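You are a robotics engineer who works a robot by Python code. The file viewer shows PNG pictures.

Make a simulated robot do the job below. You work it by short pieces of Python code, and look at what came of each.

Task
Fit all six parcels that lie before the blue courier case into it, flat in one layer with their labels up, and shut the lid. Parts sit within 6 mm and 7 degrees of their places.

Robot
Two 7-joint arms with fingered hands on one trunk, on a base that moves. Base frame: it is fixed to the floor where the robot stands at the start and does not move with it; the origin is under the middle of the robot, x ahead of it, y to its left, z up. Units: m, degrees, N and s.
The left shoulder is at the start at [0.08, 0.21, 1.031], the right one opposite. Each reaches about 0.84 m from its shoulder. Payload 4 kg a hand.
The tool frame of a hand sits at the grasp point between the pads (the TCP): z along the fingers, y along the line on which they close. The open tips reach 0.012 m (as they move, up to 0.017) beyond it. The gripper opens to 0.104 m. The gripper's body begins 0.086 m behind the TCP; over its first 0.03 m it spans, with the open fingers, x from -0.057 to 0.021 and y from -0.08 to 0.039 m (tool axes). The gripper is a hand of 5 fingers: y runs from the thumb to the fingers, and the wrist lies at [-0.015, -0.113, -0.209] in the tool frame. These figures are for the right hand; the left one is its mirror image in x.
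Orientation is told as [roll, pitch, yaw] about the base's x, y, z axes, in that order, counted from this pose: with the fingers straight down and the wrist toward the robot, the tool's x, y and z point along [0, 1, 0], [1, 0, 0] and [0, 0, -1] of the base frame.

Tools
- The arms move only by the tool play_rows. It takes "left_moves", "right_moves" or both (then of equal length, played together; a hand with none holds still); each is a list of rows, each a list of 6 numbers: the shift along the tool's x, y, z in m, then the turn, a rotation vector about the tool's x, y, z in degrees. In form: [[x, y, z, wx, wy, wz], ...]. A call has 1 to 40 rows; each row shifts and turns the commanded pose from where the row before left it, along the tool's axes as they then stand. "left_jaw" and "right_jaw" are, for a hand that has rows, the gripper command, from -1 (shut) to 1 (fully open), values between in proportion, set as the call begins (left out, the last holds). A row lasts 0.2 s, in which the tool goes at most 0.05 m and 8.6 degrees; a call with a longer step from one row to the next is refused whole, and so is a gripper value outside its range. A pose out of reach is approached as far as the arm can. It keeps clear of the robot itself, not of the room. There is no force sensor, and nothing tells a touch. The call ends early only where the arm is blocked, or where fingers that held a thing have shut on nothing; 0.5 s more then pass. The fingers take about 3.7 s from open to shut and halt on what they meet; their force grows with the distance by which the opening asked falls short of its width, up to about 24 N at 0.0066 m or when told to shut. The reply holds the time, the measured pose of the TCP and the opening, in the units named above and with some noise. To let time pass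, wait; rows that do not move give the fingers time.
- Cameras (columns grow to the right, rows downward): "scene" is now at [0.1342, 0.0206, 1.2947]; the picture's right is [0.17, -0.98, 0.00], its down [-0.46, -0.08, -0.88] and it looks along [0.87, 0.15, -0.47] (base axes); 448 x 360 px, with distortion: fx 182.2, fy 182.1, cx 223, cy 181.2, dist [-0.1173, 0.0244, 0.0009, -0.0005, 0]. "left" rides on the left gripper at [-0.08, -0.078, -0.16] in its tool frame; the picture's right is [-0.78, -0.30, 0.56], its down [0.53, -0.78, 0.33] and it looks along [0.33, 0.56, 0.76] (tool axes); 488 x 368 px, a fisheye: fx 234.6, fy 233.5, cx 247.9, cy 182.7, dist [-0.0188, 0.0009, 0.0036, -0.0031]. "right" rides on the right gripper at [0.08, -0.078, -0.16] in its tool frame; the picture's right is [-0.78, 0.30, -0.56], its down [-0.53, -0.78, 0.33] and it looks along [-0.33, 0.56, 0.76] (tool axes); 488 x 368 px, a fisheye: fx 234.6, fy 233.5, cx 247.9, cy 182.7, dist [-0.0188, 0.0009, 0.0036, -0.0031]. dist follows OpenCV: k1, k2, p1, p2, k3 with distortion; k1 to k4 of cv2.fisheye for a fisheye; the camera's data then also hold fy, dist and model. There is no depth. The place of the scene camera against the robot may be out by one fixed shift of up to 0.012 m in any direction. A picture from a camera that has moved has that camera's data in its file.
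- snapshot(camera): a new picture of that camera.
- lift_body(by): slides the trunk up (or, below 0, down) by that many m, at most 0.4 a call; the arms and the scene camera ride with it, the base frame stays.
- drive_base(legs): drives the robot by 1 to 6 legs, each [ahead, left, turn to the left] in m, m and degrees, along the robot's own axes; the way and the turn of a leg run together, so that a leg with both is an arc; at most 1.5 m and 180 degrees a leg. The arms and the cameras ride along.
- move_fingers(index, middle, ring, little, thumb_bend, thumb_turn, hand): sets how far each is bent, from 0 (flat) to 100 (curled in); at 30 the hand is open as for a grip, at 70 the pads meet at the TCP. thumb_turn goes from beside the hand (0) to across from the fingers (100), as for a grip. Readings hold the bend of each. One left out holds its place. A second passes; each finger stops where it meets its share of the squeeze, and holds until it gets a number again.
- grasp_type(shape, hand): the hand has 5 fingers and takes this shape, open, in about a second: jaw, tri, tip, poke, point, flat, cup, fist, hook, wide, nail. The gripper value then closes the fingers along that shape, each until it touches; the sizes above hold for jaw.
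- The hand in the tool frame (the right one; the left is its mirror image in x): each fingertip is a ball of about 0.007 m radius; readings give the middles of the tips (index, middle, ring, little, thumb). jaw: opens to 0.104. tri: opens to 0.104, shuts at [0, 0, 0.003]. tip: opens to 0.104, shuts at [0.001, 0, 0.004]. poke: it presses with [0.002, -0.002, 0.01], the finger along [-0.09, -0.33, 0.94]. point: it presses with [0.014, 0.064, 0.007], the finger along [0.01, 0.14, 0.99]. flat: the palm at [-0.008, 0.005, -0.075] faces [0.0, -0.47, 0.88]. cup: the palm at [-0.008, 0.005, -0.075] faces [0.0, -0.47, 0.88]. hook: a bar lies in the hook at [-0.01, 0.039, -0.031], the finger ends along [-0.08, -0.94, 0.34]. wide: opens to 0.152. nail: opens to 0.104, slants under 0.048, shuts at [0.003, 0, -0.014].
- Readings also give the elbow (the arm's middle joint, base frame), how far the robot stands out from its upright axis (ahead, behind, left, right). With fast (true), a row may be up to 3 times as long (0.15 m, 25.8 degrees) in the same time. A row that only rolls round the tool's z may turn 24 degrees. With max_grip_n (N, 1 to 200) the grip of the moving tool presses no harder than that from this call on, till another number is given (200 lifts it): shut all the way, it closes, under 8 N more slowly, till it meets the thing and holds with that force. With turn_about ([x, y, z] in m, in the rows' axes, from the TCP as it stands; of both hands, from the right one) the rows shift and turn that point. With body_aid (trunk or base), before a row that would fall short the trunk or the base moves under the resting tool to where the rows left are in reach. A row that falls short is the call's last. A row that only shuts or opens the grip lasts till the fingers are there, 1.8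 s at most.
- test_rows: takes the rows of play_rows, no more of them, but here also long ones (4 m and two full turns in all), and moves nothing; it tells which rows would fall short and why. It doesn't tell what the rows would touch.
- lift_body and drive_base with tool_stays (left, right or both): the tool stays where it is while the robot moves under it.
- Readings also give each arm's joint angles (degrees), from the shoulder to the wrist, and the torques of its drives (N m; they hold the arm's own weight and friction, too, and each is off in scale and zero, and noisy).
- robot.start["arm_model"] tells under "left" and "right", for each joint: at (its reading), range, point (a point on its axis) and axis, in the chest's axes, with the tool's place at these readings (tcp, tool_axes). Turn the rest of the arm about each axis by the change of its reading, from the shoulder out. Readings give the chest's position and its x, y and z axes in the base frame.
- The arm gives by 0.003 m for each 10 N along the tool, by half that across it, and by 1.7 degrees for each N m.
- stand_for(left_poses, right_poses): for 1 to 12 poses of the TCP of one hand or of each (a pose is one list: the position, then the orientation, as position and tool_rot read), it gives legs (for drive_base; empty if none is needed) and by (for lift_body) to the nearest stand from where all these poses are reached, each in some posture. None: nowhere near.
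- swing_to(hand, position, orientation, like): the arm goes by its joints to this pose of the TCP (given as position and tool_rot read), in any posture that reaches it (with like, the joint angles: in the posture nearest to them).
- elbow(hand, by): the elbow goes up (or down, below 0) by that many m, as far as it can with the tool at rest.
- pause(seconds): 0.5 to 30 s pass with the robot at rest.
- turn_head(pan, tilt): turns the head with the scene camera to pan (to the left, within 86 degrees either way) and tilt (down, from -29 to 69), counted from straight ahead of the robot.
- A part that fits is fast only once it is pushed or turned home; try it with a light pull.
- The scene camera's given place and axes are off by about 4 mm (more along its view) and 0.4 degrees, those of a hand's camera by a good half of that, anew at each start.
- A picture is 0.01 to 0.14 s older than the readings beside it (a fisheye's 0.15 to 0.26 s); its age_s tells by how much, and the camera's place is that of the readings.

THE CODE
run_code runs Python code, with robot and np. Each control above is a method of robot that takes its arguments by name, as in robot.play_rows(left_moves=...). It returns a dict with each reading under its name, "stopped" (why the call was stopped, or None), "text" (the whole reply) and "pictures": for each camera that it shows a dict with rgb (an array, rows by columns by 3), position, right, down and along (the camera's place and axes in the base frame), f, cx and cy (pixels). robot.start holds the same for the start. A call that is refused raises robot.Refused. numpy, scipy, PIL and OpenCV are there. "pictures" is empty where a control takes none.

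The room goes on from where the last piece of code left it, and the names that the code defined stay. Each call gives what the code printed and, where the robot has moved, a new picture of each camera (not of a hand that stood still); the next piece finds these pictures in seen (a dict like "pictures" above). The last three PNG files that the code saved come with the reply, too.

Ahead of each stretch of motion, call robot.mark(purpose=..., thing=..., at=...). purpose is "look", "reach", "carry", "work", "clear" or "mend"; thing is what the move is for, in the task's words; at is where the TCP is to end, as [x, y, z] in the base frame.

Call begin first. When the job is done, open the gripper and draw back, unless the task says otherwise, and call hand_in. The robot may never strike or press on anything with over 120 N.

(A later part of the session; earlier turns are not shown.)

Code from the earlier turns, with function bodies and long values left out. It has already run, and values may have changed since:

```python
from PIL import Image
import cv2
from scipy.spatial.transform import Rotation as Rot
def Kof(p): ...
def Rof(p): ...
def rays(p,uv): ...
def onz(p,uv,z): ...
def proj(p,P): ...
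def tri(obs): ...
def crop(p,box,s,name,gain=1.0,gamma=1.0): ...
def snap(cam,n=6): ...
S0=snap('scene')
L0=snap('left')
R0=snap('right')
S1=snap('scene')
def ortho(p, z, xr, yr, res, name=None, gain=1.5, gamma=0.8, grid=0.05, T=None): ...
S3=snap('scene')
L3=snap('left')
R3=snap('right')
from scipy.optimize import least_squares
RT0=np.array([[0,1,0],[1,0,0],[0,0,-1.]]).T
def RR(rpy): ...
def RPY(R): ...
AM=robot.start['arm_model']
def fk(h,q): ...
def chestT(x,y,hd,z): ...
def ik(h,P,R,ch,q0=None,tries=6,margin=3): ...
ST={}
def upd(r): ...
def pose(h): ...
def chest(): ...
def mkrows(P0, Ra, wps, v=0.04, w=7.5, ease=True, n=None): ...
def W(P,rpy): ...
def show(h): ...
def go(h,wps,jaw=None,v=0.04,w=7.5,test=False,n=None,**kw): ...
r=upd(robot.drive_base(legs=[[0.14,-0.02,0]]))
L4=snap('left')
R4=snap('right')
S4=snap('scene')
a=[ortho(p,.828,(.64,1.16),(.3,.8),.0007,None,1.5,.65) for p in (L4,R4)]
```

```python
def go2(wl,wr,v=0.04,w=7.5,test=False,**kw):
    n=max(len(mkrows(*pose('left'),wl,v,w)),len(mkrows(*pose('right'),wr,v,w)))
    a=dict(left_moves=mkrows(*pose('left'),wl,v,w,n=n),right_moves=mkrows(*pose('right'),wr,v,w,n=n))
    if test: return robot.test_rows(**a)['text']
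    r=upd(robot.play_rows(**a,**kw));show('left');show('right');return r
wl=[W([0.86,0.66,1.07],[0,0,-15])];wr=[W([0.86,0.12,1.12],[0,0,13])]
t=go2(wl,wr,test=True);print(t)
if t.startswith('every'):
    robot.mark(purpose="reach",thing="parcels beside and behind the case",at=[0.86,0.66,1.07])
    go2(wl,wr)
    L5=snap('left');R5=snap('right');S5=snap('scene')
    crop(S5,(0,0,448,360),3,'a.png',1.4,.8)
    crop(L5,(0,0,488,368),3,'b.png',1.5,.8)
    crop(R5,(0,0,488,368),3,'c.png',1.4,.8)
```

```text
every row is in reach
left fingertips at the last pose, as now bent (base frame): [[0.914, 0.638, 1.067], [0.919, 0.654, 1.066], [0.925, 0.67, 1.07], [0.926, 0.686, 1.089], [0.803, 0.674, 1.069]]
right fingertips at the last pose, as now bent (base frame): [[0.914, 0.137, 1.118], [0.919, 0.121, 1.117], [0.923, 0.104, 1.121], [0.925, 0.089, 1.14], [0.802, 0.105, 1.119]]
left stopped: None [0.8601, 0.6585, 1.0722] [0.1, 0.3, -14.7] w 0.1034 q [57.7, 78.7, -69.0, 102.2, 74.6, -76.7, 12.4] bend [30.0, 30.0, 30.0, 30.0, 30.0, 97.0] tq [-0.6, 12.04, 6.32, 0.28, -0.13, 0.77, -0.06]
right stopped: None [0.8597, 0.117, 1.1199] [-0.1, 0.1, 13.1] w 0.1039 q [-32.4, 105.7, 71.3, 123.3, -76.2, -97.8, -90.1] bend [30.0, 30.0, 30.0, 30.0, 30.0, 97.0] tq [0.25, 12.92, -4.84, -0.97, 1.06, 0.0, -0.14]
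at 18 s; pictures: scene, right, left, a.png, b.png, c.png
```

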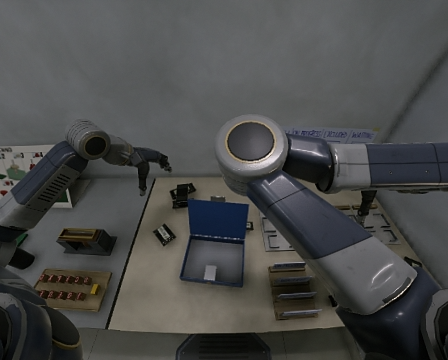

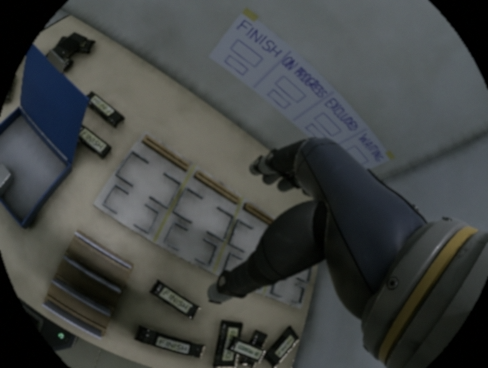

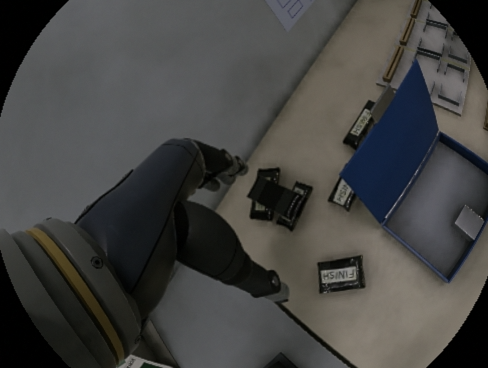

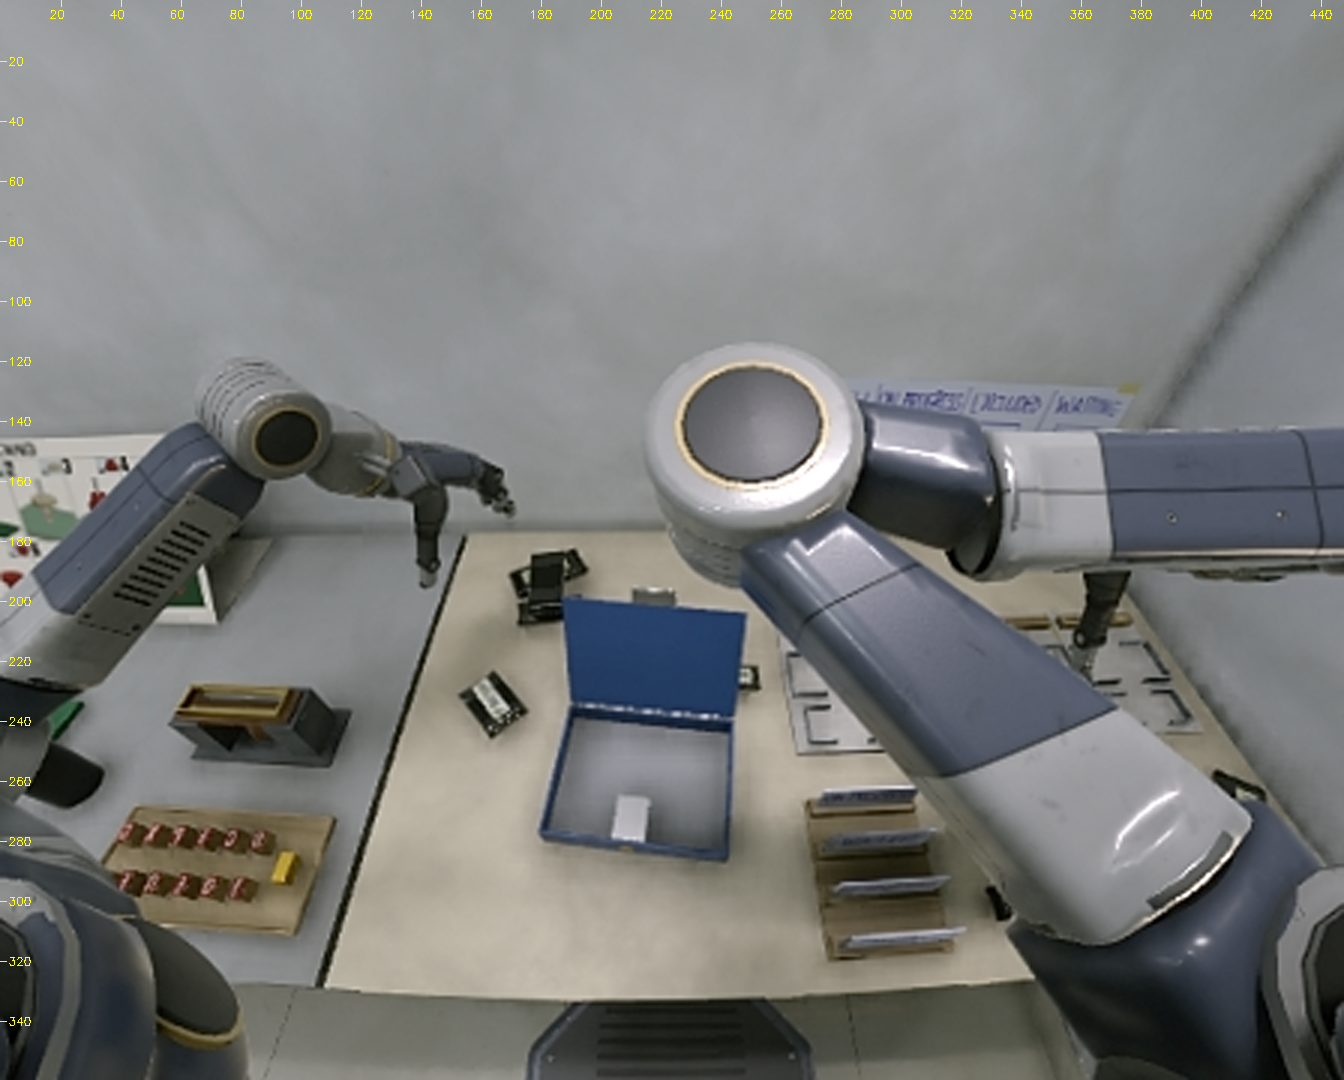

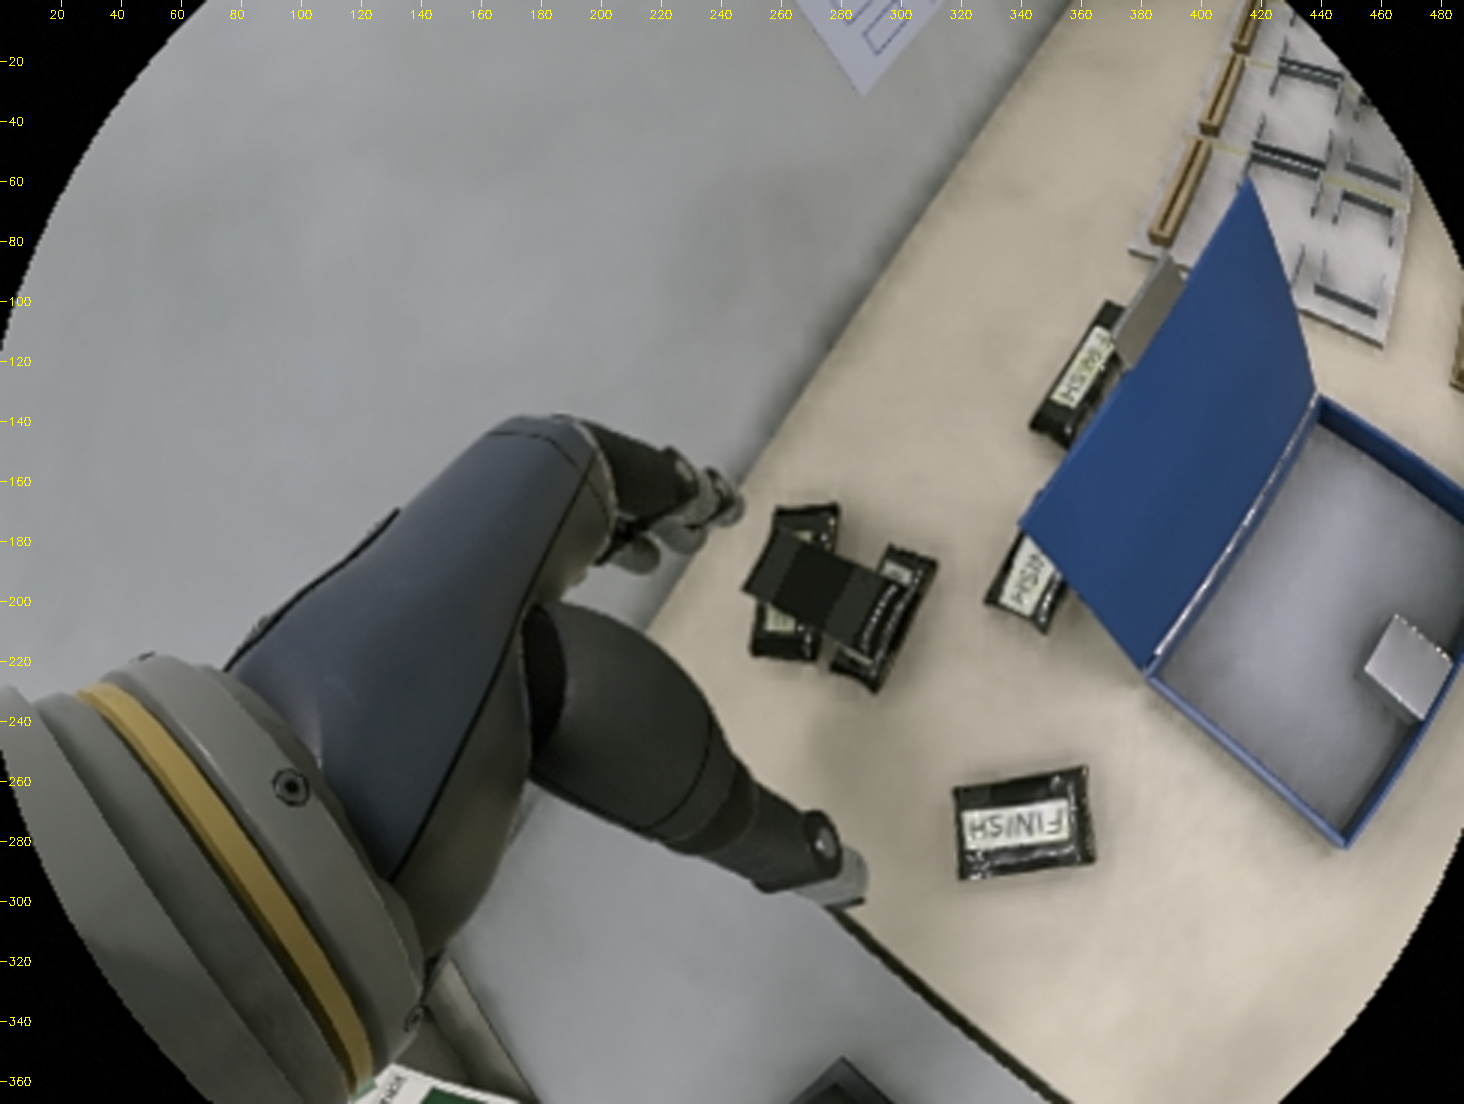

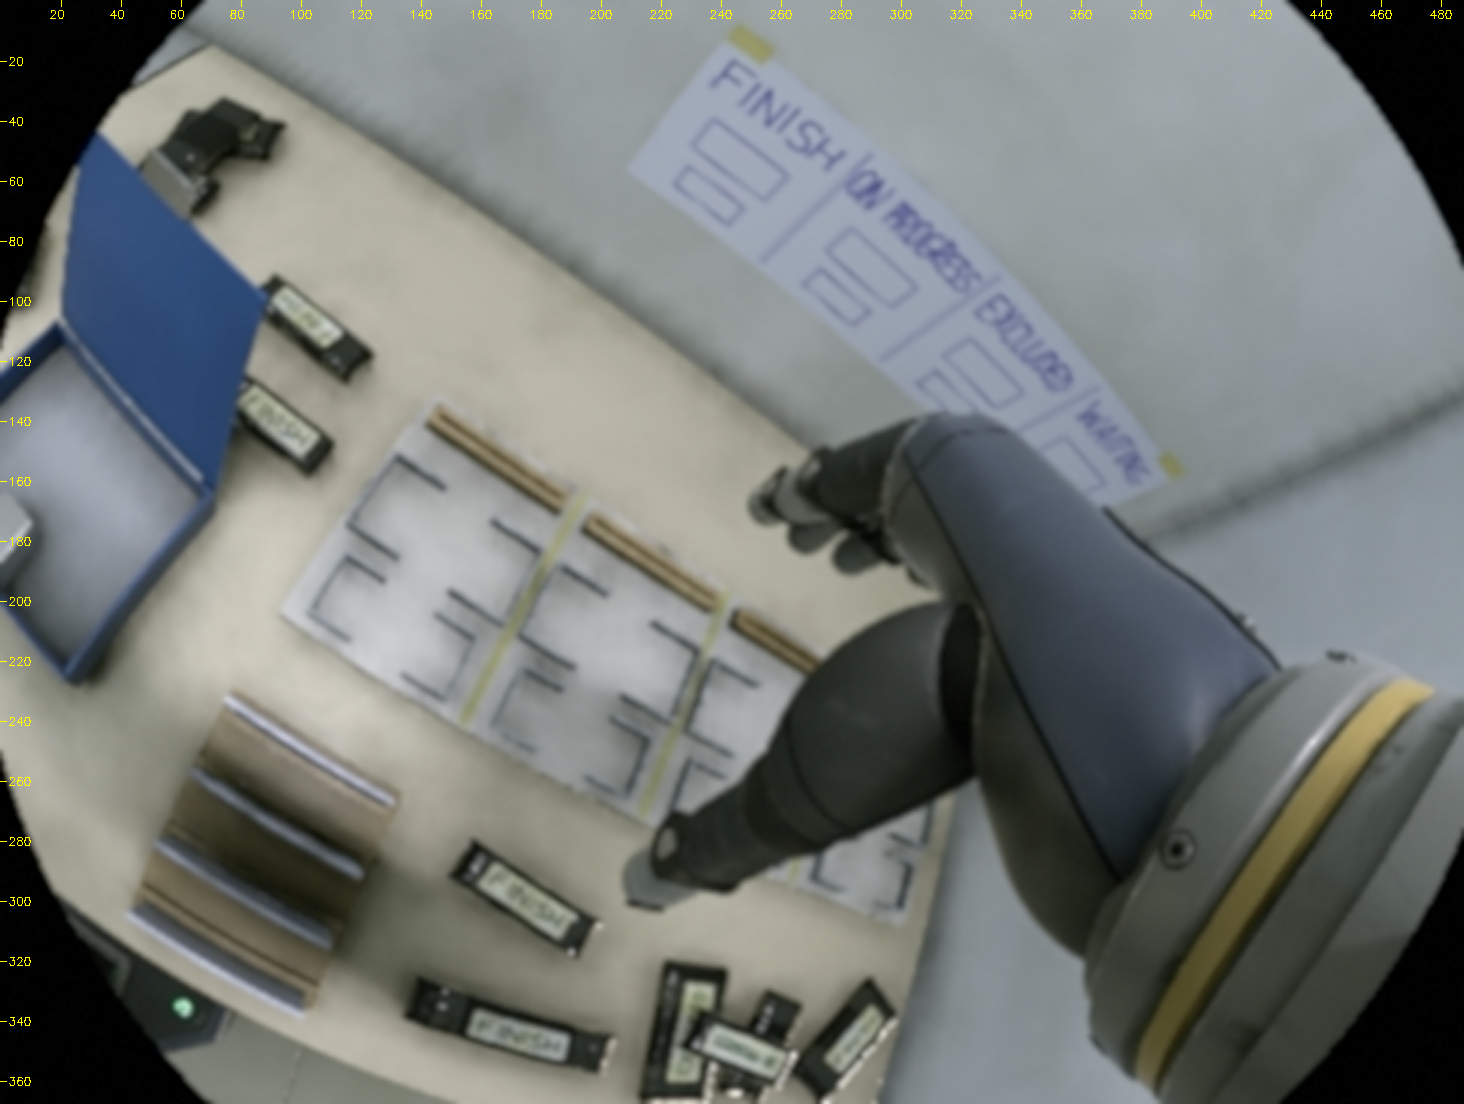

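```python
a=[ortho(p,.828,(.64,1.16),(.3,.8),.0007,None,1.5,.65) for p in (L5,R5)]
Image.fromarray(np.hstack(a)).save('a.png')
ortho(R5,.828,(.62,.95),(-.37,.13),.00035,'b.png',1.5,.65)
crop(L5,(300,120,488,300),7,'c.png',1.8,.65)
```

```text
at 18 s; pictures: a.png, b.png, c.png
```

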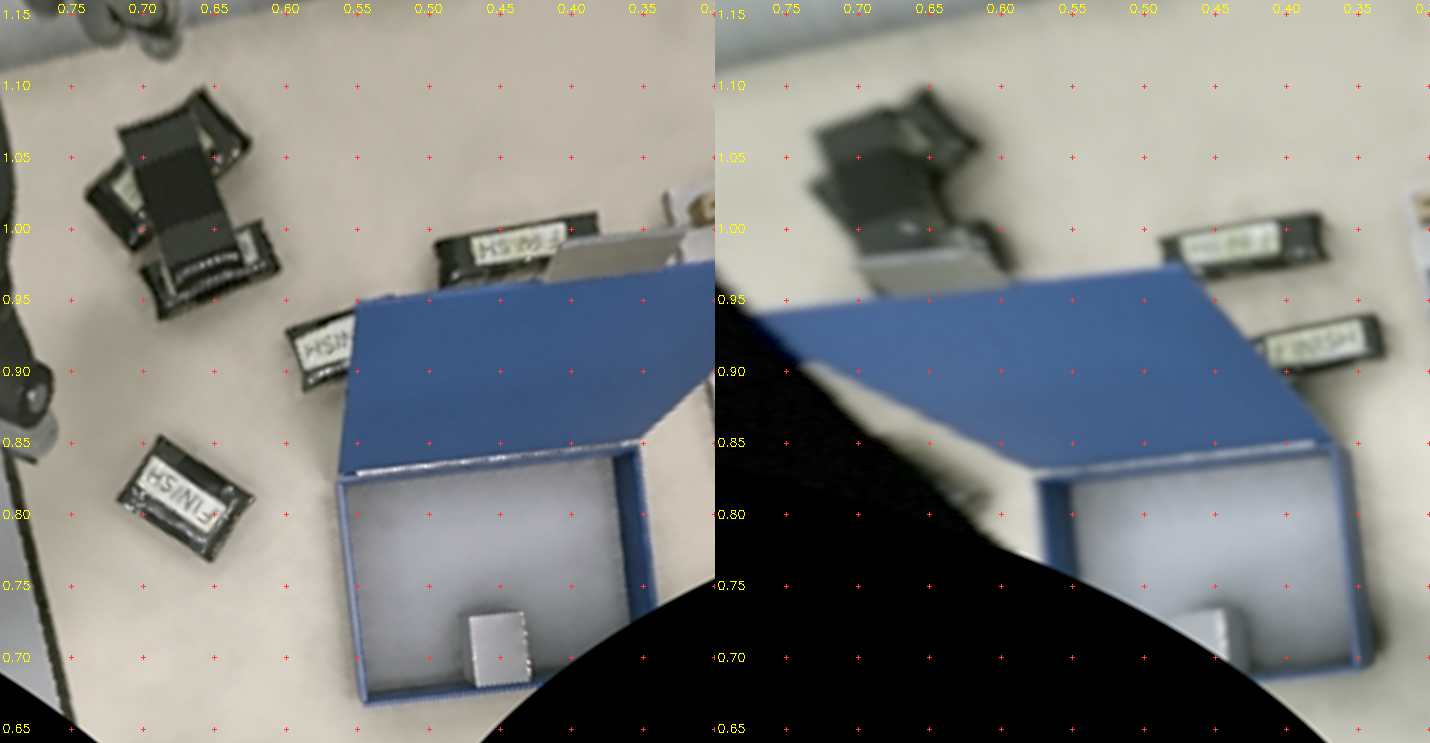

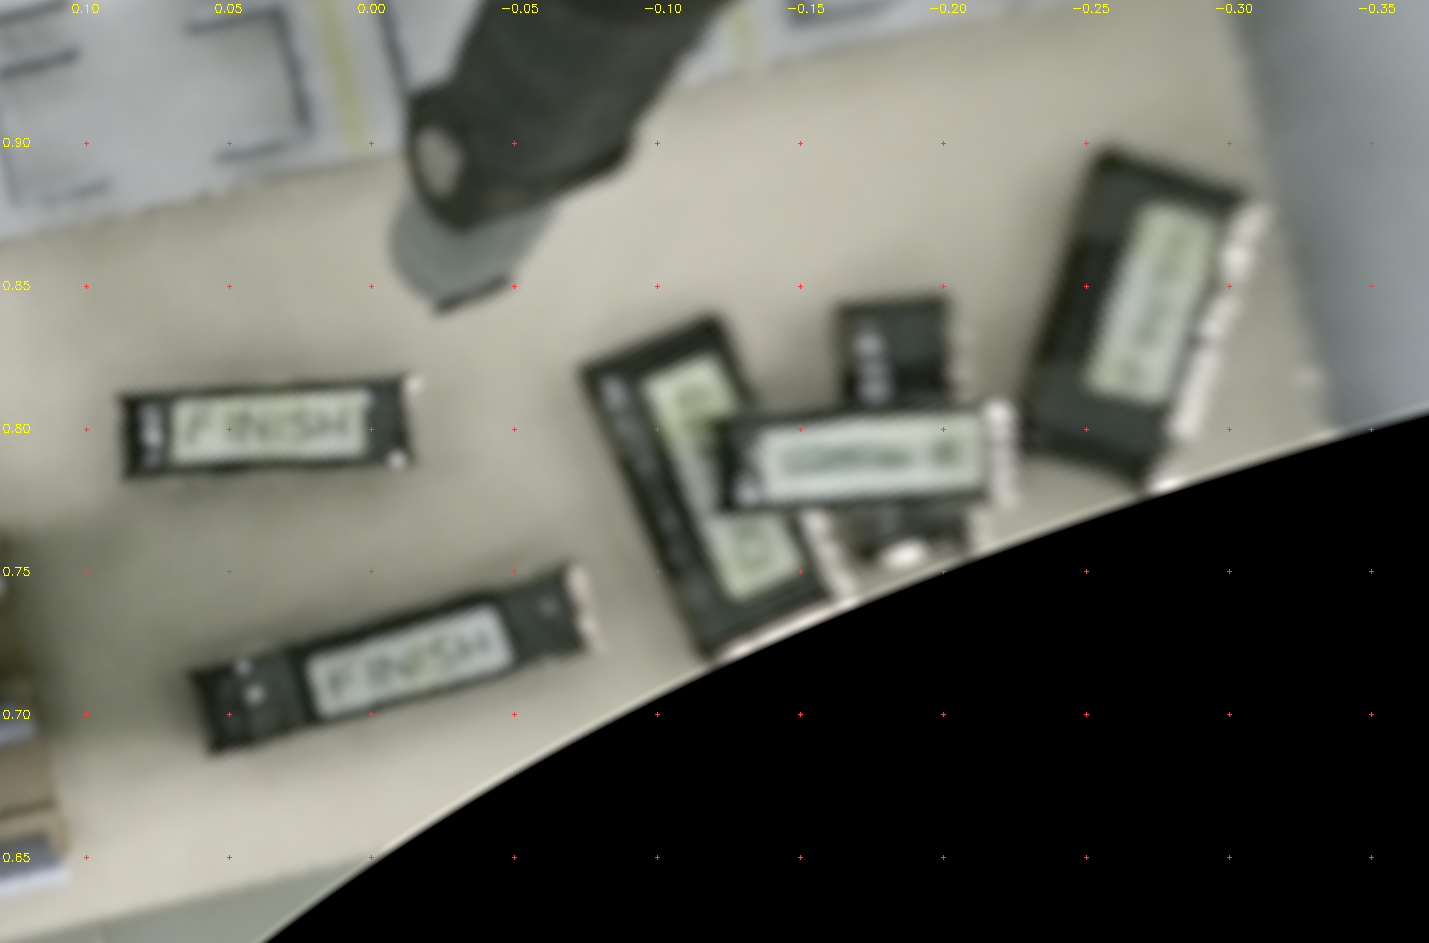

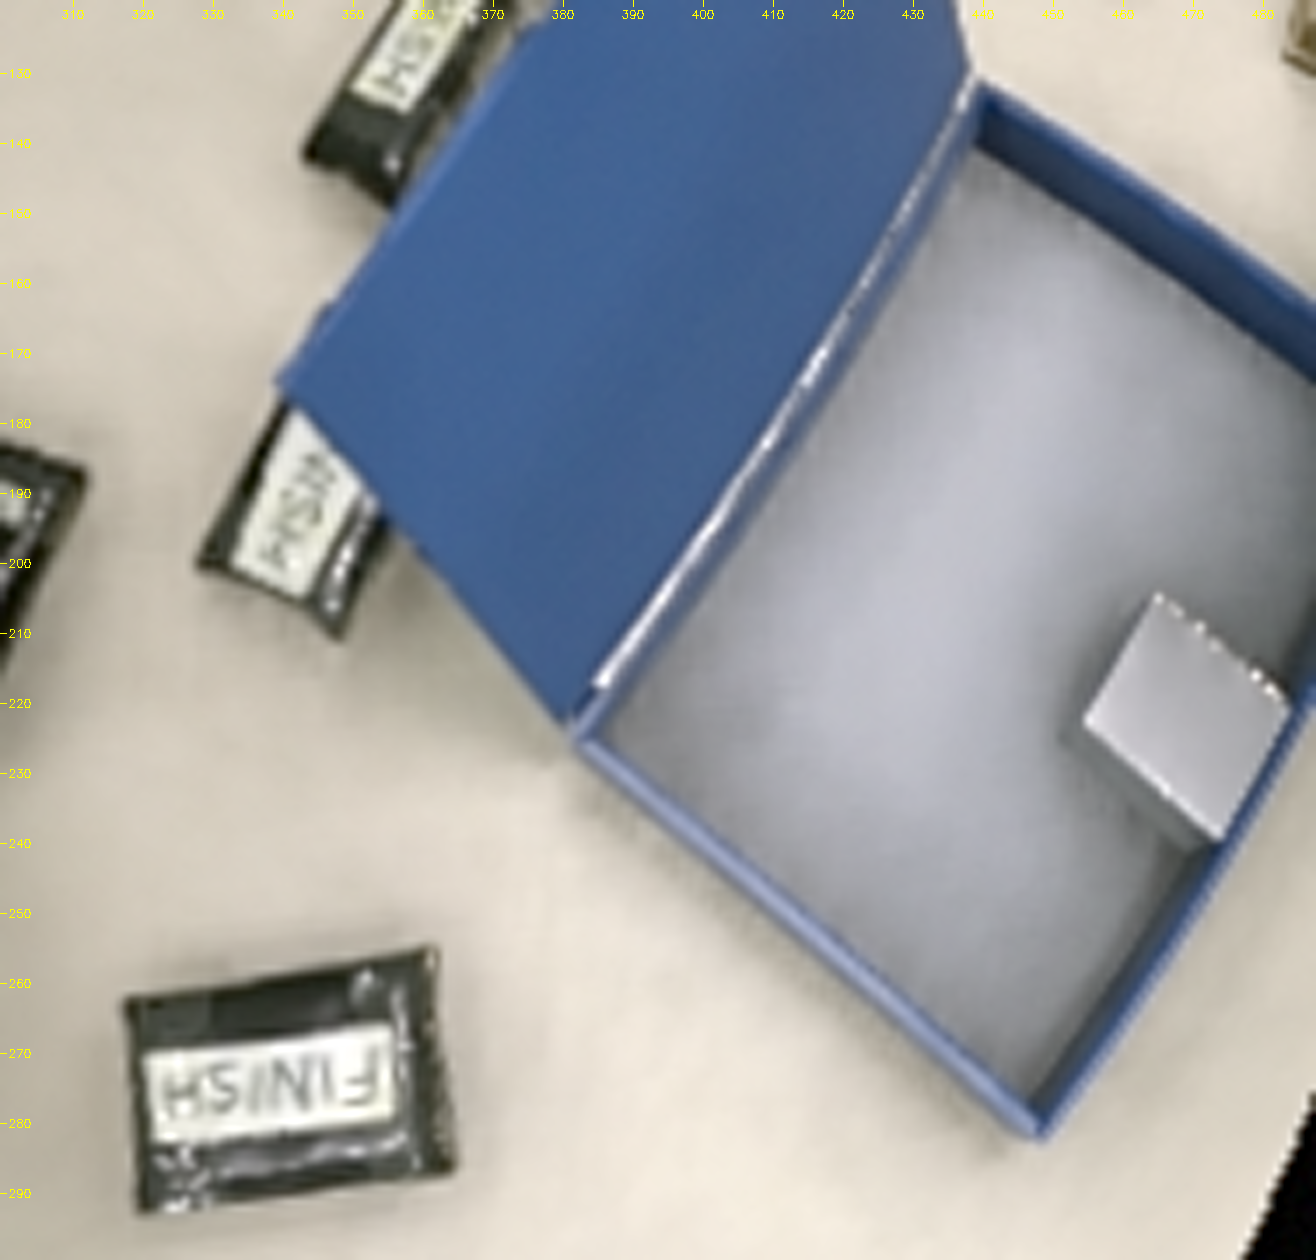

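```python
wl=[W([1.02,0.64,1.02],[0,0,-25])]
t=go('left',wl,test=True);print(t)
if t.startswith('every'):
    robot.mark(purpose="look",thing="parcels hidden behind the lid",at=[1.02,0.64,1.02])
    go('left',wl)
    L6=snap('left');S6=snap('scene');R6=snap('right')
    crop(L6,(0,0,488,368),3,'a.png',1.5,.8)
    ortho(L6,.828,(.64,1.16),(.25,.8),.00045,'b.png',1.5,.65)
```

```text
every row is in reach
left fingertips at the last pose, as now bent (base frame): [[1.07, 0.61, 1.016], [1.078, 0.625, 1.015], [1.086, 0.64, 1.019], [1.089, 0.654, 1.038], [0.966, 0.665, 1.017]]
left stopped: None [1.0207, 0.6399, 1.0192] [0.0, 0.1, -25.2] w 0.1034 q [30.6, 78.5, -69.6, 59.7, 78.1, -65.1, -14.4] bend [30.0, 30.0, 30.0, 30.0, 30.0, 97.0] tq [-1.03, 14.95, 5.8, 2.3, 0.05, 0.86, -0.09]
at 20 s; pictures: scene, left, a.png, b.png
```

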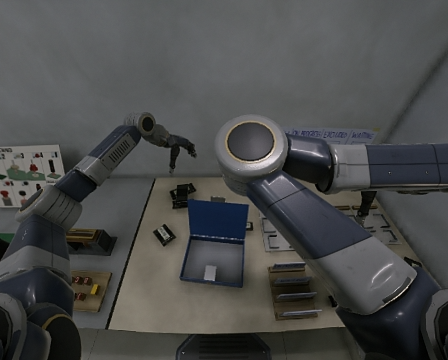

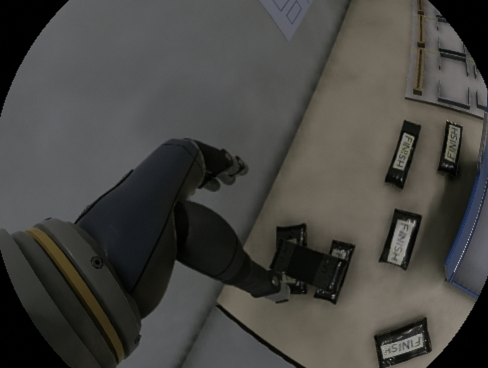

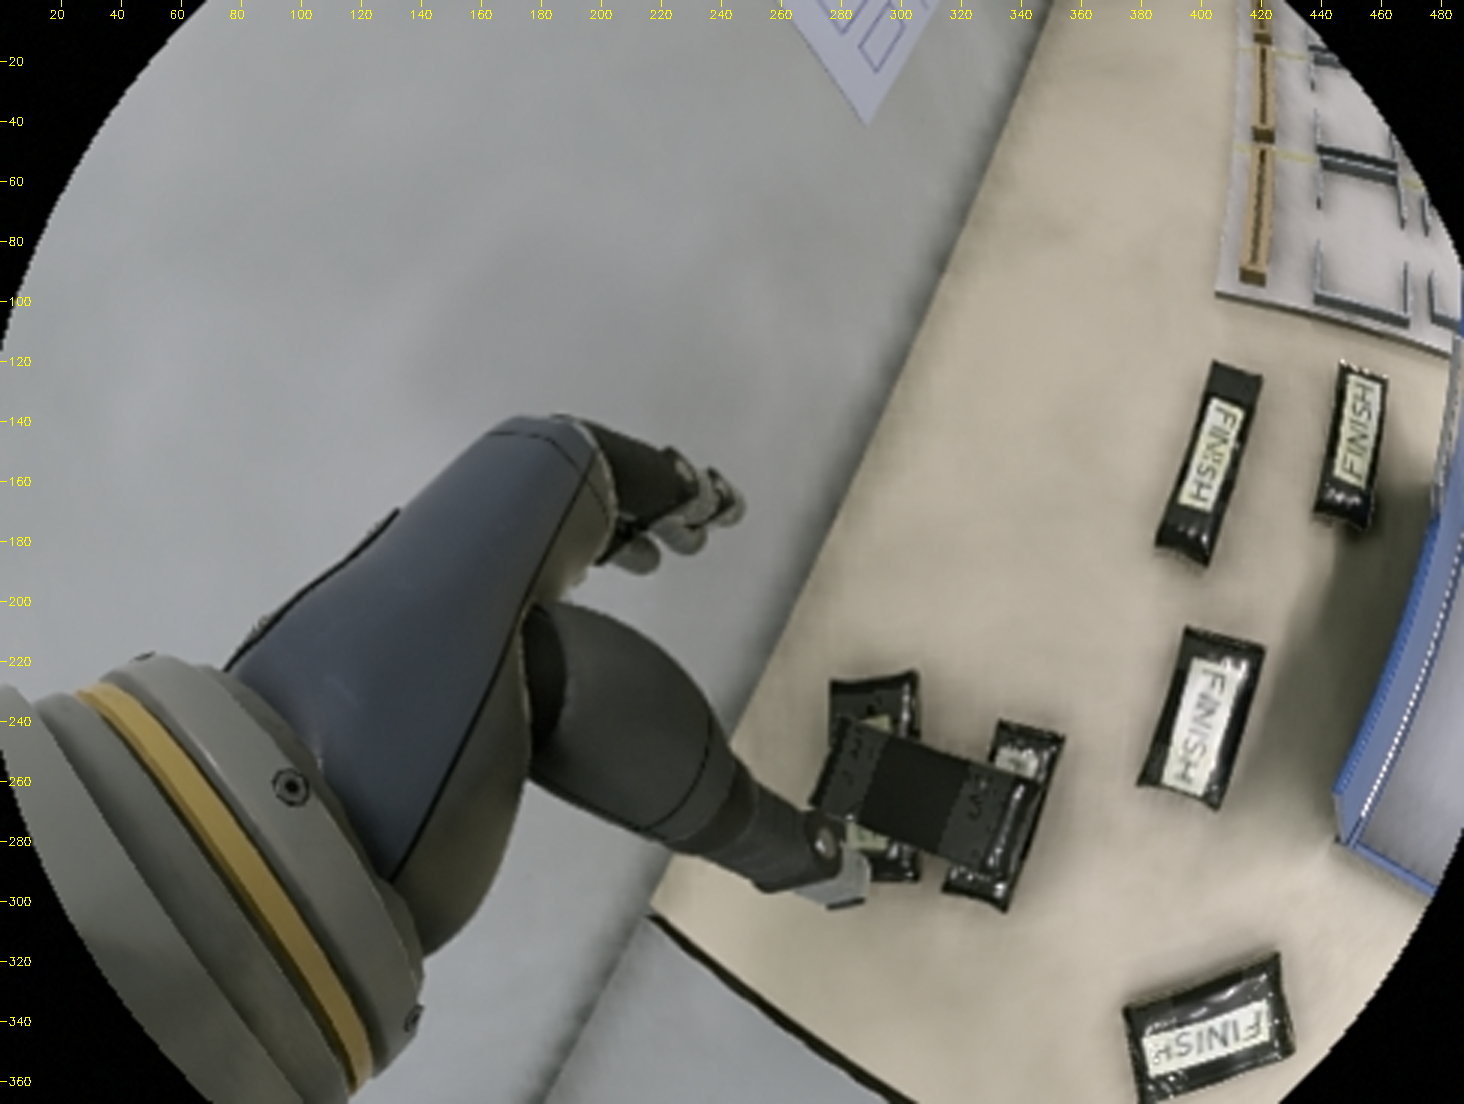

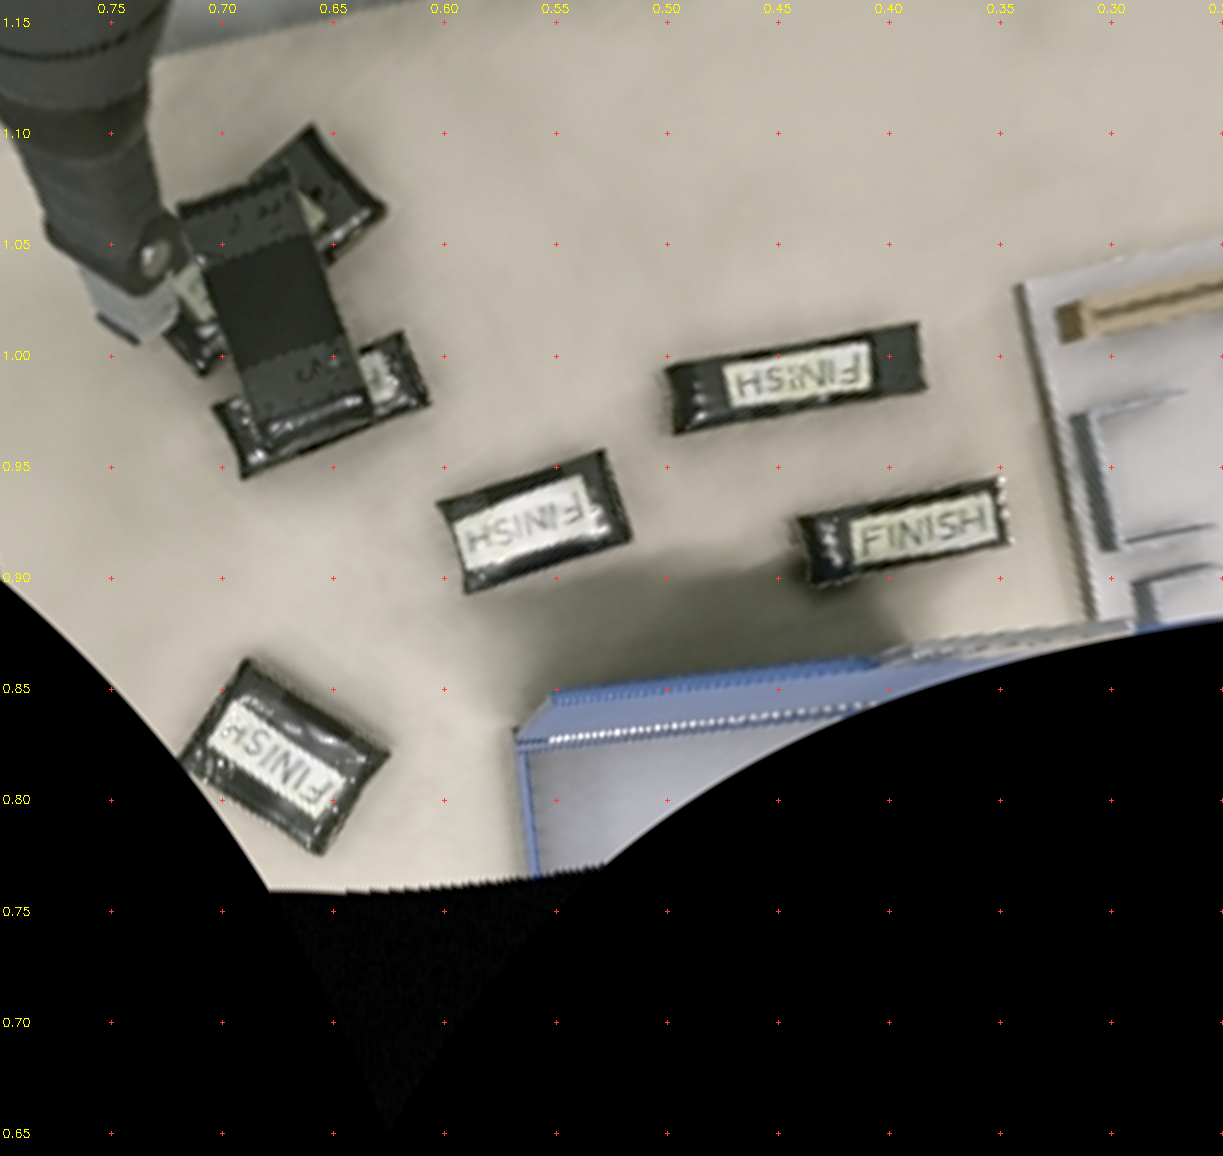

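```python
cells=dict(L=(8,3),A=(9,3),K=(10,3),B=(12,3),M=(7,4),G=(7,5))
def solve(g,left,acc):
    if not left: print(acc);return
    rr,cc=np.argwhere(g==0)[0]
    for k in left:
        for w,h in {cells[k],cells[k][::-1]}:
            if rr+h<=12 and cc+w<=16 and not g[rr:rr+h,cc:cc+w].any():
                g2=g.copy();g2[rr:rr+h,cc:cc+w]=1;solve(g2,[x for x in left if x!=k],acc+[(k,int(cc),int(rr),w,h)])
g=np.zeros((12,16),int);g[0:4,6:9]=1;solve(g,list(cells),[])
for h,p in(('left',L6),('right',R6)):
    P,R=pose(h);print(R.T@(p['position']-P),'\n',R.T@Rof(p))
V=dict(S0=S0,S1=S1,S3=S3,S4=S4,S5=S5,L0=L0,L3=L3,L4=L4,L5=L5,L6=L6,R0=R0,R3=R3,R4=R4,R5=R5)
def gray(p):
    if 'g' not in p: p['g']=p['rgb'].astype(np.float32).mean(2)
    return p['g']
def patch(p,C,ex,ey,hx,hy,res):
    a=np.arange(-hx,hx+1e-9,res);b=np.arange(-hy,hy+1e-9,res);B,A=np.meshgrid(b,a)
    P=np.array(C)+A.reshape(-1,1)*ex+B.reshape(-1,1)*ey
    uv=proj(p,P).astype(np.float32).reshape(len(a),len(b),2)
    return cv2.remap(gray(p),uv[...,0],uv[...,1],cv2.INTER_CUBIC)
def axes(yaw):
    c,s=np.cos(np.radians(yaw)),np.sin(np.radians(yaw));return np.array([c,s,0]),np.array([-s,c,0])
def match(pr,p,C,ex,ey,hx,hy,m=.016,res=.0005,C2=None):
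    C2=C if C2 is None else C2
    t=cv2.GaussianBlur(patch(pr,C,ex,ey,hx,hy,res),(0,0),3);im=cv2.GaussianBlur(patch(p,C2,ex,ey,hx+m,hy+m,res),(0,0),1)
    s=cv2.matchTemplate(im,t,cv2.TM_CCOEFF_NORMED);i,j=np.unravel_index(s.argmax(),s.shape)
    if min(i,j)==0 or i==s.shape[0]-1 or j==s.shape[1]-1: return None,0,None
    di=.5*(s[i-1,j]-s[i+1,j])/(s[i-1,j]-2*s[i,j]+s[i+1,j]);dj=.5*(s[i,j-1]-s[i,j+1])/(s[i,j-1]-2*s[i,j]+s[i,j+1])
    X=np.array(C2)+((i+di)*res-m)*ex+((j+dj)*res-m)*ey
    return proj(p,X)[0],s.max(),X
FE=dict(G=('L6',[.8185,.6725,.828],-34,.018,.033,'S0 S1 S3 S5 L3 L4 L5 R3 R4'),
 M=('L6',[.9255,.565,.828],16,.017,.034,'L4'),
 K=('L6',[.9925,.4405,.828],10,.014,.042,'L4 R4 R5'),
 L=('L6',[.922,.385,.828],10,.014,.036,'R5'),
 A=('R5',[.801,.035,.828],3,.014,.042,'S0 S3 L0 R0 R3'),
 B=('R5',[.719,-.013,.828],15,.014,.045,'S3 L0 R0 R3'),
 F=('R5',[.845,-.272,.828],70,.016,.04,'S0 S3 S4 R3'))
OBS=[]
for k,(ref,C,yaw,hx,hy,vs) in FE.items():
    ex,ey=axes(yaw);o=[(ref,proj(V[ref],C)[0])]
    for v in vs.split():
        uv,s,X=match(V[ref],V[v],C,ex,ey,hx,hy)
        print(k,v,round(float(s),2),None if X is None else (X-C)[:2]*1000)
        if s>.75 and not(k=='A' and v=='S0'):o.append((v,uv))
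    if len(o)>1:
        OBS+=[(k,v,uv) for v,uv in o];print('  ->',tri([(V[v],uv) for v,uv in o]))
```

```text
[('B', 0, 0, 3, 12), ('A', 3, 0, 3, 9), ('M', 9, 0, 7, 4), ('G', 6, 4, 7, 5), ('L', 13, 4, 3, 8), ('K', 3, 9, 10, 3)]
[-0.0804 -0.0779 -0.1583] 
 [[-0.7753  0.5346  0.3365]
 [-0.2944 -0.7771  0.5563]
 [ 0.5589  0.3322  0.7598]]
[ 0.0799 -0.0773 -0.1606] 
 [[-0.7755 -0.5356 -0.3342]
 [ 0.2965 -0.7763  0.5563]
 [-0.5574  0.3323  0.7608]]
G S0 0.9 [-0.6096 -0.8446]
G S1 0.9 [-1.8734  3.6363]
G S3 0.92 [0.6186 1.2274]
G S5 0.93 [1.6589 0.9779]
G L3 0.94 [-6.4521 -0.5381]
G L4 0.93 [-6.8313  0.8567]
G L5 0.92 [-4.8097 -2.9198]
G R3 0.91 [-6.2893  1.8121]
G R4 0.91 [-6.592   5.4919]
  -> (array([0.8146, 0.6727, 0.8294]), [array([1.7, 1.8]), array([-0.6,  0.1]), array([0.3, 0.2]), array([-0.3,  0.6]), array([-0.5,  1.1]), array([-0.6, -0.8]), array([-0.1, -1.2]), array([-1.9,  0.8]), array([ 1. , -0.4]), array([2. , 0.7])])
M L4 0.91 [-4.2389  0.6544]
  -> (array([0.9255, 0.5636, 0.8194]), [array([ 0.4, -0.2]), array([-0.2, -0. ])])
K L4 0.91 [-4.7982 -0.9329]
K R4 0.91 [-3.618   3.4467]
K R5 0.88 [-1.5444 -1.7506]
  -> (array([0.9908, 0.4405, 0.8261]), [array([0.9, 1. ]), array([-0.8, -0.3]), array([1.2, 0.5]), array([-0.5,  0.1])])
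L R5 0.95 [-2.2949 -4.8052]
  -> (array([0.9217, 0.3822, 0.8233]), [array([0.2, 0.2]), array([ 0.2, -0.1])])
A S0 0.51 [4.3323 1.8663]
A S3 0.89 [8.1926 0.9362]
A L0 0.85 [-6.2074 -1.791 ]
A R0 0.81 [-5.1445 -0.5073]
A R3 0.94 [-2.0936  3.4111]
  -> (array([0.8019, 0.0339, 0.8249]), [array([ 0.2, -0.2]), array([0.4, 2.1]), array([-1.5, -0.1]), array([ 0.6, -0.7]), array([ 0.8, -0.3])])
B S3 0.89 [10.678  -0.6846]
B L0 0.87 [-1.8662 -3.4184]
B R0 0.85 [-0.6555  0.5002]
B R3 0.95 [-1.1329  1.9045]
  -> (array([ 0.7198, -0.0126,  0.8293]), [array([ 0.2, -0.2]), array([0.4, 2.4]), array([-1.6, -0.2]), array([ 0.6, -0.7]), array([ 0.9, -0.3])])
F S0 0.9 [10.0628 -2.5374]
F S3 0.92 [12.0839 -2.5881]
F S4 0.91 [12.5732 -3.6088]
F R3 0.96 [-1.1532  3.2413]
  -> (array([ 0.8478, -0.2679,  0.8334]), [array([ 1. , -1.1]), array([-0.8, -0.2]), array([0.2, 1.1]), array([0.4, 1.9]), array([ 1.4, -0.8])])
at 20 s; pictures: none, as the robot has not moved
```

```python
def addfeat(k,ref,C,ex,ey,hx,hy,vs,thr=.85,m=.016,res=.0005,vb=True):
    global OBS
    OBS=[o for o in OBS if o[0]!=k]
    o=[(ref,proj(V[ref],C)[0])];ss=[]
    for v in vs.split():
        uv,s,X=match(V[ref],V[v],C,ex,ey,hx,hy,m,res);ss.append((v,round(float(s),2)))
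        if s>thr:o.append((v,uv))
    if len(o)>1:
        OBS+=[(k,v,uv) for v,uv in o];X,e=tri([(V[v],uv) for v,uv in o])
        if vb:print(k,X,ss,np.abs(e).max())
    elif vb: print(k,'none',ss)
lyv=np.array([-.1,.995,0]);lup=np.array([.29,.029,.956]);lup/=np.linalg.norm(lup)
addfeat('lidTL','L3',[.876,.5698,.986],lup,lyv,.014,.014,'L0 L4 L5 R3 R4 R5 S0 S1 S5',.9)
addfeat('lidTR','L0',[.896,.3665,.987],lup,lyv,.014,.014,'L3 L5 R3 R4 S0 S1 S5',.9)
ex,ey=axes(13.3)
addfeat('tabFL','L3',onz(L3,[(1207/3,797/3)],.808)[0],ex,ey,.03,.03,'L4 S3 S4 S5',.85)
addfeat('tabBL','L6',onz(L6,[(652/3,912/3)],.808)[0],ex,ey,.03,.03,'L3 L4 R3 R4 R5 S3 S5',.8)
addfeat('brdFL','R5',onz(R5,[(283/3,609/3)],.812)[0],ex,ey,.014,.014,'L0 L3 L5 R3 R4 S3 S5',.75)
addfeat('brdBL','L5',onz(L5,[(1130/3,250/3)],.812)[0],ex,ey,.012,.012,'L6 L0',.8)
addfeat('lock','L5',[.706,.451,.828],*axes(5.7),.033,.026,'L3 L4 R3 R4 S5',.7)
addfeat('E','R5',[.80,-.165,.846],*axes(3),.015,.045,'S3 R3 L0',.8,m=.024)
addfeat('yel','L4',onz(L4,[(377,296)],.83)[0],ex,ey,.02,.016,'L3 S3 S5',.7)
addfeat('disc','L4',onz(L4,[(261,349)],.815)[0],ex,ey,.028,.028,'L3 S3',.8)
# poster on wall
X,e=tri([(R5,(735/3,42/3)),(S3,(795/3,339/3)),(R3,(947/3,366/3))]);print(X,e)
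X,e=tri([(R5,(627/3,166/3)),(L5,(863/3,96/3)),(L6,(867/3,124/3)),(L3,(1176/3,51/3)),(L0,(682/3,82/3))]);print(X,e)
ez=np.array([0,0,1.])
addfeat('post0','R5',X-ey*.045+ez*.03,ez,ey,.025,.04,'L5 L6 L4 L3 L0 S3',.6,res=.001)
for i in range(4):
    addfeat(f'postT{i}','R5',X-ey*(.05+.1*i)+ez*.092,ez,ey,.025,.05,'S3 S4'+(' R0' if i==3 else '')+(' S0' if i==0 else ''),.6,res=.001,m=.024)
```

```text
lidTL [0.8752 0.5713 0.9897] [('L0', 0.97), ('L4', 0.0), ('L5', 0.71), ('R3', 0.73), ('R4', 0.98), ('R5', 0.0), ('S0', 0.99), ('S1', 0.99), ('S5', 0.48)] 1.9
lidTR [0.9    0.3722 0.9891] [('L3', 0.84), ('L5', 0.84), ('R3', 0.83), ('R4', 0.93), ('S0', 0.94), ('S1', 0.92), ('S5', 0.93)] 2.9
tabFL [0.4766 0.7159 0.8039] [('L4', 0.9), ('S3', 0.94), ('S4', 0.87), ('S5', 0.87)] 1.9
tabBL [1.109  0.8697 0.8068] [('L3', 0.92), ('L4', 0.95), ('R3', 0.96), ('R4', 0.97), ('R5', 0.9), ('S3', 0.9), ('S5', 0.9)] 1.7
brdFL [0.8416 0.275  0.8155] [('L0', 0.78), ('L3', 0.55), ('L5', 0.43), ('R3', 0.64), ('R4', 0.58), ('S3', 0.82), ('S5', 0.79)] 2.4
brdBL [1.038  0.3213 0.8053] [('L6', 0.95), ('L0', 0.83)] 1.0
lock [0.7067 0.4574 0.8404] [('L3', 0.84), ('L4', 0.93), ('R3', 0.87), ('R4', 0.89), ('S5', 0.81)] 1.8
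E [ 0.8016 -0.1736  0.8345] [('S3', 0.72), ('R3', 0.92), ('L0', 0.68)] 0.3
yel [0.5576 0.8101 0.8338] [('L3', 0.93), ('S3', 0.93), ('S5', 0.92)] 1.3
disc [0.4354 1.186  0.8131] [('L3', 0.93), ('S3', 0.91)] 1.0
[1.2414 0.3514 1.0917] [array([ 1.1, -0.6]), array([-0.5,  0.8]), array([0.6, 0.1])]
[1.2421 0.3605 0.935 ] [array([0. , 1.6]), array([-0.3,  0. ]), array([ 0.6, -0.9]), array([-0.3,  0.1]), array([-1.,  0.])]
post0 [1.254  0.3184 0.9636] [('L5', 0.46), ('L6', 0.57), ('L4', 0.87), ('L3', 0.79), ('L0', 0.83), ('S3', 0.68)] 1.0
postT0 [1.2734 0.317  1.0195] [('S3', 0.88), ('S4', 0.87), ('S0', 0.34)] 0.7
postT1 [1.3044 0.2164 1.0168] [('S3', 0.92), ('S4', 0.88)] 1.0
postT2 [1.3454 0.1123 1.0082] [('S3', 0.86), ('S4', 0.84)] 0.7
postT3 [1.3613 0.011  1.0145] [('S3', 0.79), ('S4', 0.82), ('R0', 0.78)] 1.4
at 20 s; pictures: none, as the robot has not moved
```

```python
STAND={v:{'0':0,'1':0,'3':1}.get(v[1:],2) for v in V}
def corr(p,cam6,view6=np.zeros(6),st=np.zeros(3)):
    q=dict(p);R=Rof(p)
    P=p['position']+R@cam6[:3]+view6[:3];R=cv2.Rodrigues(view6[3:].copy())[0]@R@cv2.Rodrigues(cam6[3:].copy())[0]
    Z=cv2.Rodrigues(np.array([0,0,st[2]]))[0];c=np.array([.3,.3,0])
    P=Z@(P-c)+c+np.r_[st[:2],0];R=Z@R
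    q['position']=P;q['right'],q['down'],q['along']=R.T;return q
def BA(vb=True,fix=2):
    global CAM,VC,PT,STO
    ks=sorted({o[0] for o in OBS});vs=list(V);ns=max(STAND.values())+1
    X0=np.array([tri([(V[v],uv) for kk,v,uv in OBS if kk==k])[0] for k in ks])
    idx={v:([ks.index(k) for k,vv,uv in OBS if vv==v],np.array([uv for k,vv,uv in OBS if vv==v])) for v in vs}
    d=np.radians(1)
    sc=np.array([[.007]*3+[.4*d]*3,[.0025]*3+[.25*d]*3,[.0025]*3+[.25*d]*3]);sv=np.array([.0007]*3+[.1*d]*3);ss=np.array([.002,.002,.15*d])
    def un(x):
        c=x[:18].reshape(3,6)*sc;w=x[18:18+6*len(vs)].reshape(-1,6)*sv;n=18+6*len(vs)
        s=x[n:n+3*ns].reshape(ns,3)*ss;s=s.copy();s[fix]=0
        return c,w,s,X0+x[n+3*ns:].reshape(-1,3)*.003,n+3*ns
    def f(x):
        c,w,s,X,n=un(x);r=[x[:n]]
        for i,v in enumerate(vs):
            if len(idx[v][0]):
                e=((proj(corr(V[v],c['SLR'.index(v[0])],w[i],s[STAND[v]]),X[idx[v][0]])-idx[v][1])/.3).ravel()
                r.append(np.sign(e)*np.sqrt(2*2.25*(np.sqrt(1+e*e/2.25)-1)))
        return np.concatenate(r)
    o=least_squares(f,np.zeros(18+6*len(vs)+3*ns+3*len(ks)),max_nfev=25)
    c,w,s,X,n=un(o.x);CAM=dict(zip('SLR',c));PT=dict(zip(ks,X));STO=s
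    VC={v:corr(V[v],CAM[v[0]],w[i],s[STAND[v]]) for i,v in enumerate(vs)}
    if vb:
        sd=np.sqrt(np.diag(np.linalg.inv(o.jac.T@o.jac)))
        print('rms',np.sqrt(np.mean(o.fun[n:]**2))*.3)
        for i,k in enumerate('SLR'):print(k,c[i,:3]*1000,np.degrees(c[i,3:]),'sd',(sd[6*i:6*i+3]*sc[i,:3]*1000).round(1))
        print('stand',s[:,:2]*1000,np.degrees(s[:,2]))
        for i,v in enumerate(vs):print(v,(w[i,:3]*1000).round(1),np.degrees(w[i,3:]).round(2),len(idx[v][0]))
        for i,k in enumerate(ks):print(k,X[i],(sd[n+3*i:n+3*i+3]*3).round(1))
BA()
```

```text
rms 0.12058756427922337
S [ 2.9477  4.9698 -4.3978] [-0.0292 -0.0484  0.1638] sd [1.9 2.4 1.5]
L [-1.6368 -0.774   0.8346] [-0.1144  0.0139 -0.1919] sd [1.7 1.6 1.6]
R [2.2817 0.3638 2.8443] [ 0.0266  0.1868 -0.2637] sd [1.7 1.6 1.5]
stand [[ 0.4333 -1.0076]
 [-0.5637  0.772 ]
 [ 0.      0.    ]] [ 0.1495 -0.0171  0.    ]
S0 [-0.1 -0.2  0. ] [-0.08  0.   -0.01] 4
S1 [-0.1  0.3 -0.1] [0.02 0.06 0.09] 3
S3 [ 0.1 -0.1 -0. ] [-0.03 -0.01 -0.02] 14
S4 [-0.1  0.1  0.1] [ 0.01 -0.02  0.01] 6
S5 [-0.1 -0.1  0.1] [ 0.01  0.02 -0.08] 7
L0 [ 0.1 -0.   0. ] [-0.01  0.02 -0.06] 7
L3 [-0.2  0.   0.2] [-0.03 -0.   -0.01] 8
L4 [ 0.3 -0.2 -0.2] [-0.05 -0.07  0.03] 9
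L5 [ 0.4  0.7 -0.3] [ 0.14 -0.03  0.04] 3
L6 [-0.5 -0.3  0.4] [-0.03  0.04  0.03] 6
R0 [ 0.2 -0.2 -0. ] [-0.05  0.05  0.07] 3
R3 [0.  0.2 0.1] [ 0.05 -0.01 -0.03] 7
R4 [ 0.2 -0.5  0.2] [-0.08 -0.05 -0.03] 6
R5 [-0.2  0.3 -0.3] [0.06 0.01 0.02] 13
A [0.8047 0.0301 0.8222] [1.7 1.8 2.5]
B [ 0.7224 -0.0169  0.8267] [1.6 1.8 2.5]
E [ 0.8049 -0.1733  0.8398] [2.  4.9 5.6]
F [ 0.8499 -0.2784  0.8255] [2.2 2.8 2.9]
G [0.8165 0.6729 0.8216] [1.6 1.6 2.2]
K [0.9951 0.4374 0.8227] [1.7 1.7 2.3]
L [0.9238 0.3793 0.8208] [1.6 1.6 2.2]
M [0.9266 0.5641 0.8237] [1.7 1.6 3.3]
brdBL [1.0398 0.3238 0.8065] [1.9 1.9 2.5]
brdFL [0.841  0.2729 0.8114] [1.6 1.6 2.5]
disc [0.4331 1.19   0.8071] [2.4 3.9 4.9]
lidTL [0.8794 0.5714 0.9844] [1.5 1.6 2.1]
lidTR [0.902  0.3697 0.9845] [1.6 1.5 2.1]
lock [0.7091 0.4535 0.8302] [1.4 1.5 2.5]
post0 [1.2622 0.3175 0.9593] [2.6 1.9 2.5]
postT0 [1.2647 0.3128 1.0212] [4.7 2.1 3.2]
postT1 [1.2884 0.2137 1.0219] [6.  2.  3.7]
postT2 [1.317  0.1142 1.0196] [8.5 2.5 4.7]
postT3 [1.3438 0.0129 1.0191] [6.1 2.6 3.5]
tabBL [1.1145 0.8723 0.7985] [2.4 2.3 2.8]
tabFL [0.4733 0.7161 0.7982] [1.6 1.7 3.2]
yel [0.5558 0.8115 0.8275] [1.7 1.8 3.2]
at 20 s; pictures: none, as the robot has not moved
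```

```python
CT=(0.7595,0.4545,6.3)
a=[ortho(VC[v],.831,(-.1,.1),(-.125,.125),.0005,None,1.6,.7,.025,CT) for v in ('L5','L3','R3','R4','L0','R5')]
Image.fromarray(np.vstack([np.hstack(a[:3]),np.hstack(a[3:])])).save('a.png')
ortho(VC['L5'],.831,(-.1,.1),(-.125,.125),.0002,'b.png',1.6,.7,.01,CT)
```

```text
at 20 s; pictures: a.png, b.png
```

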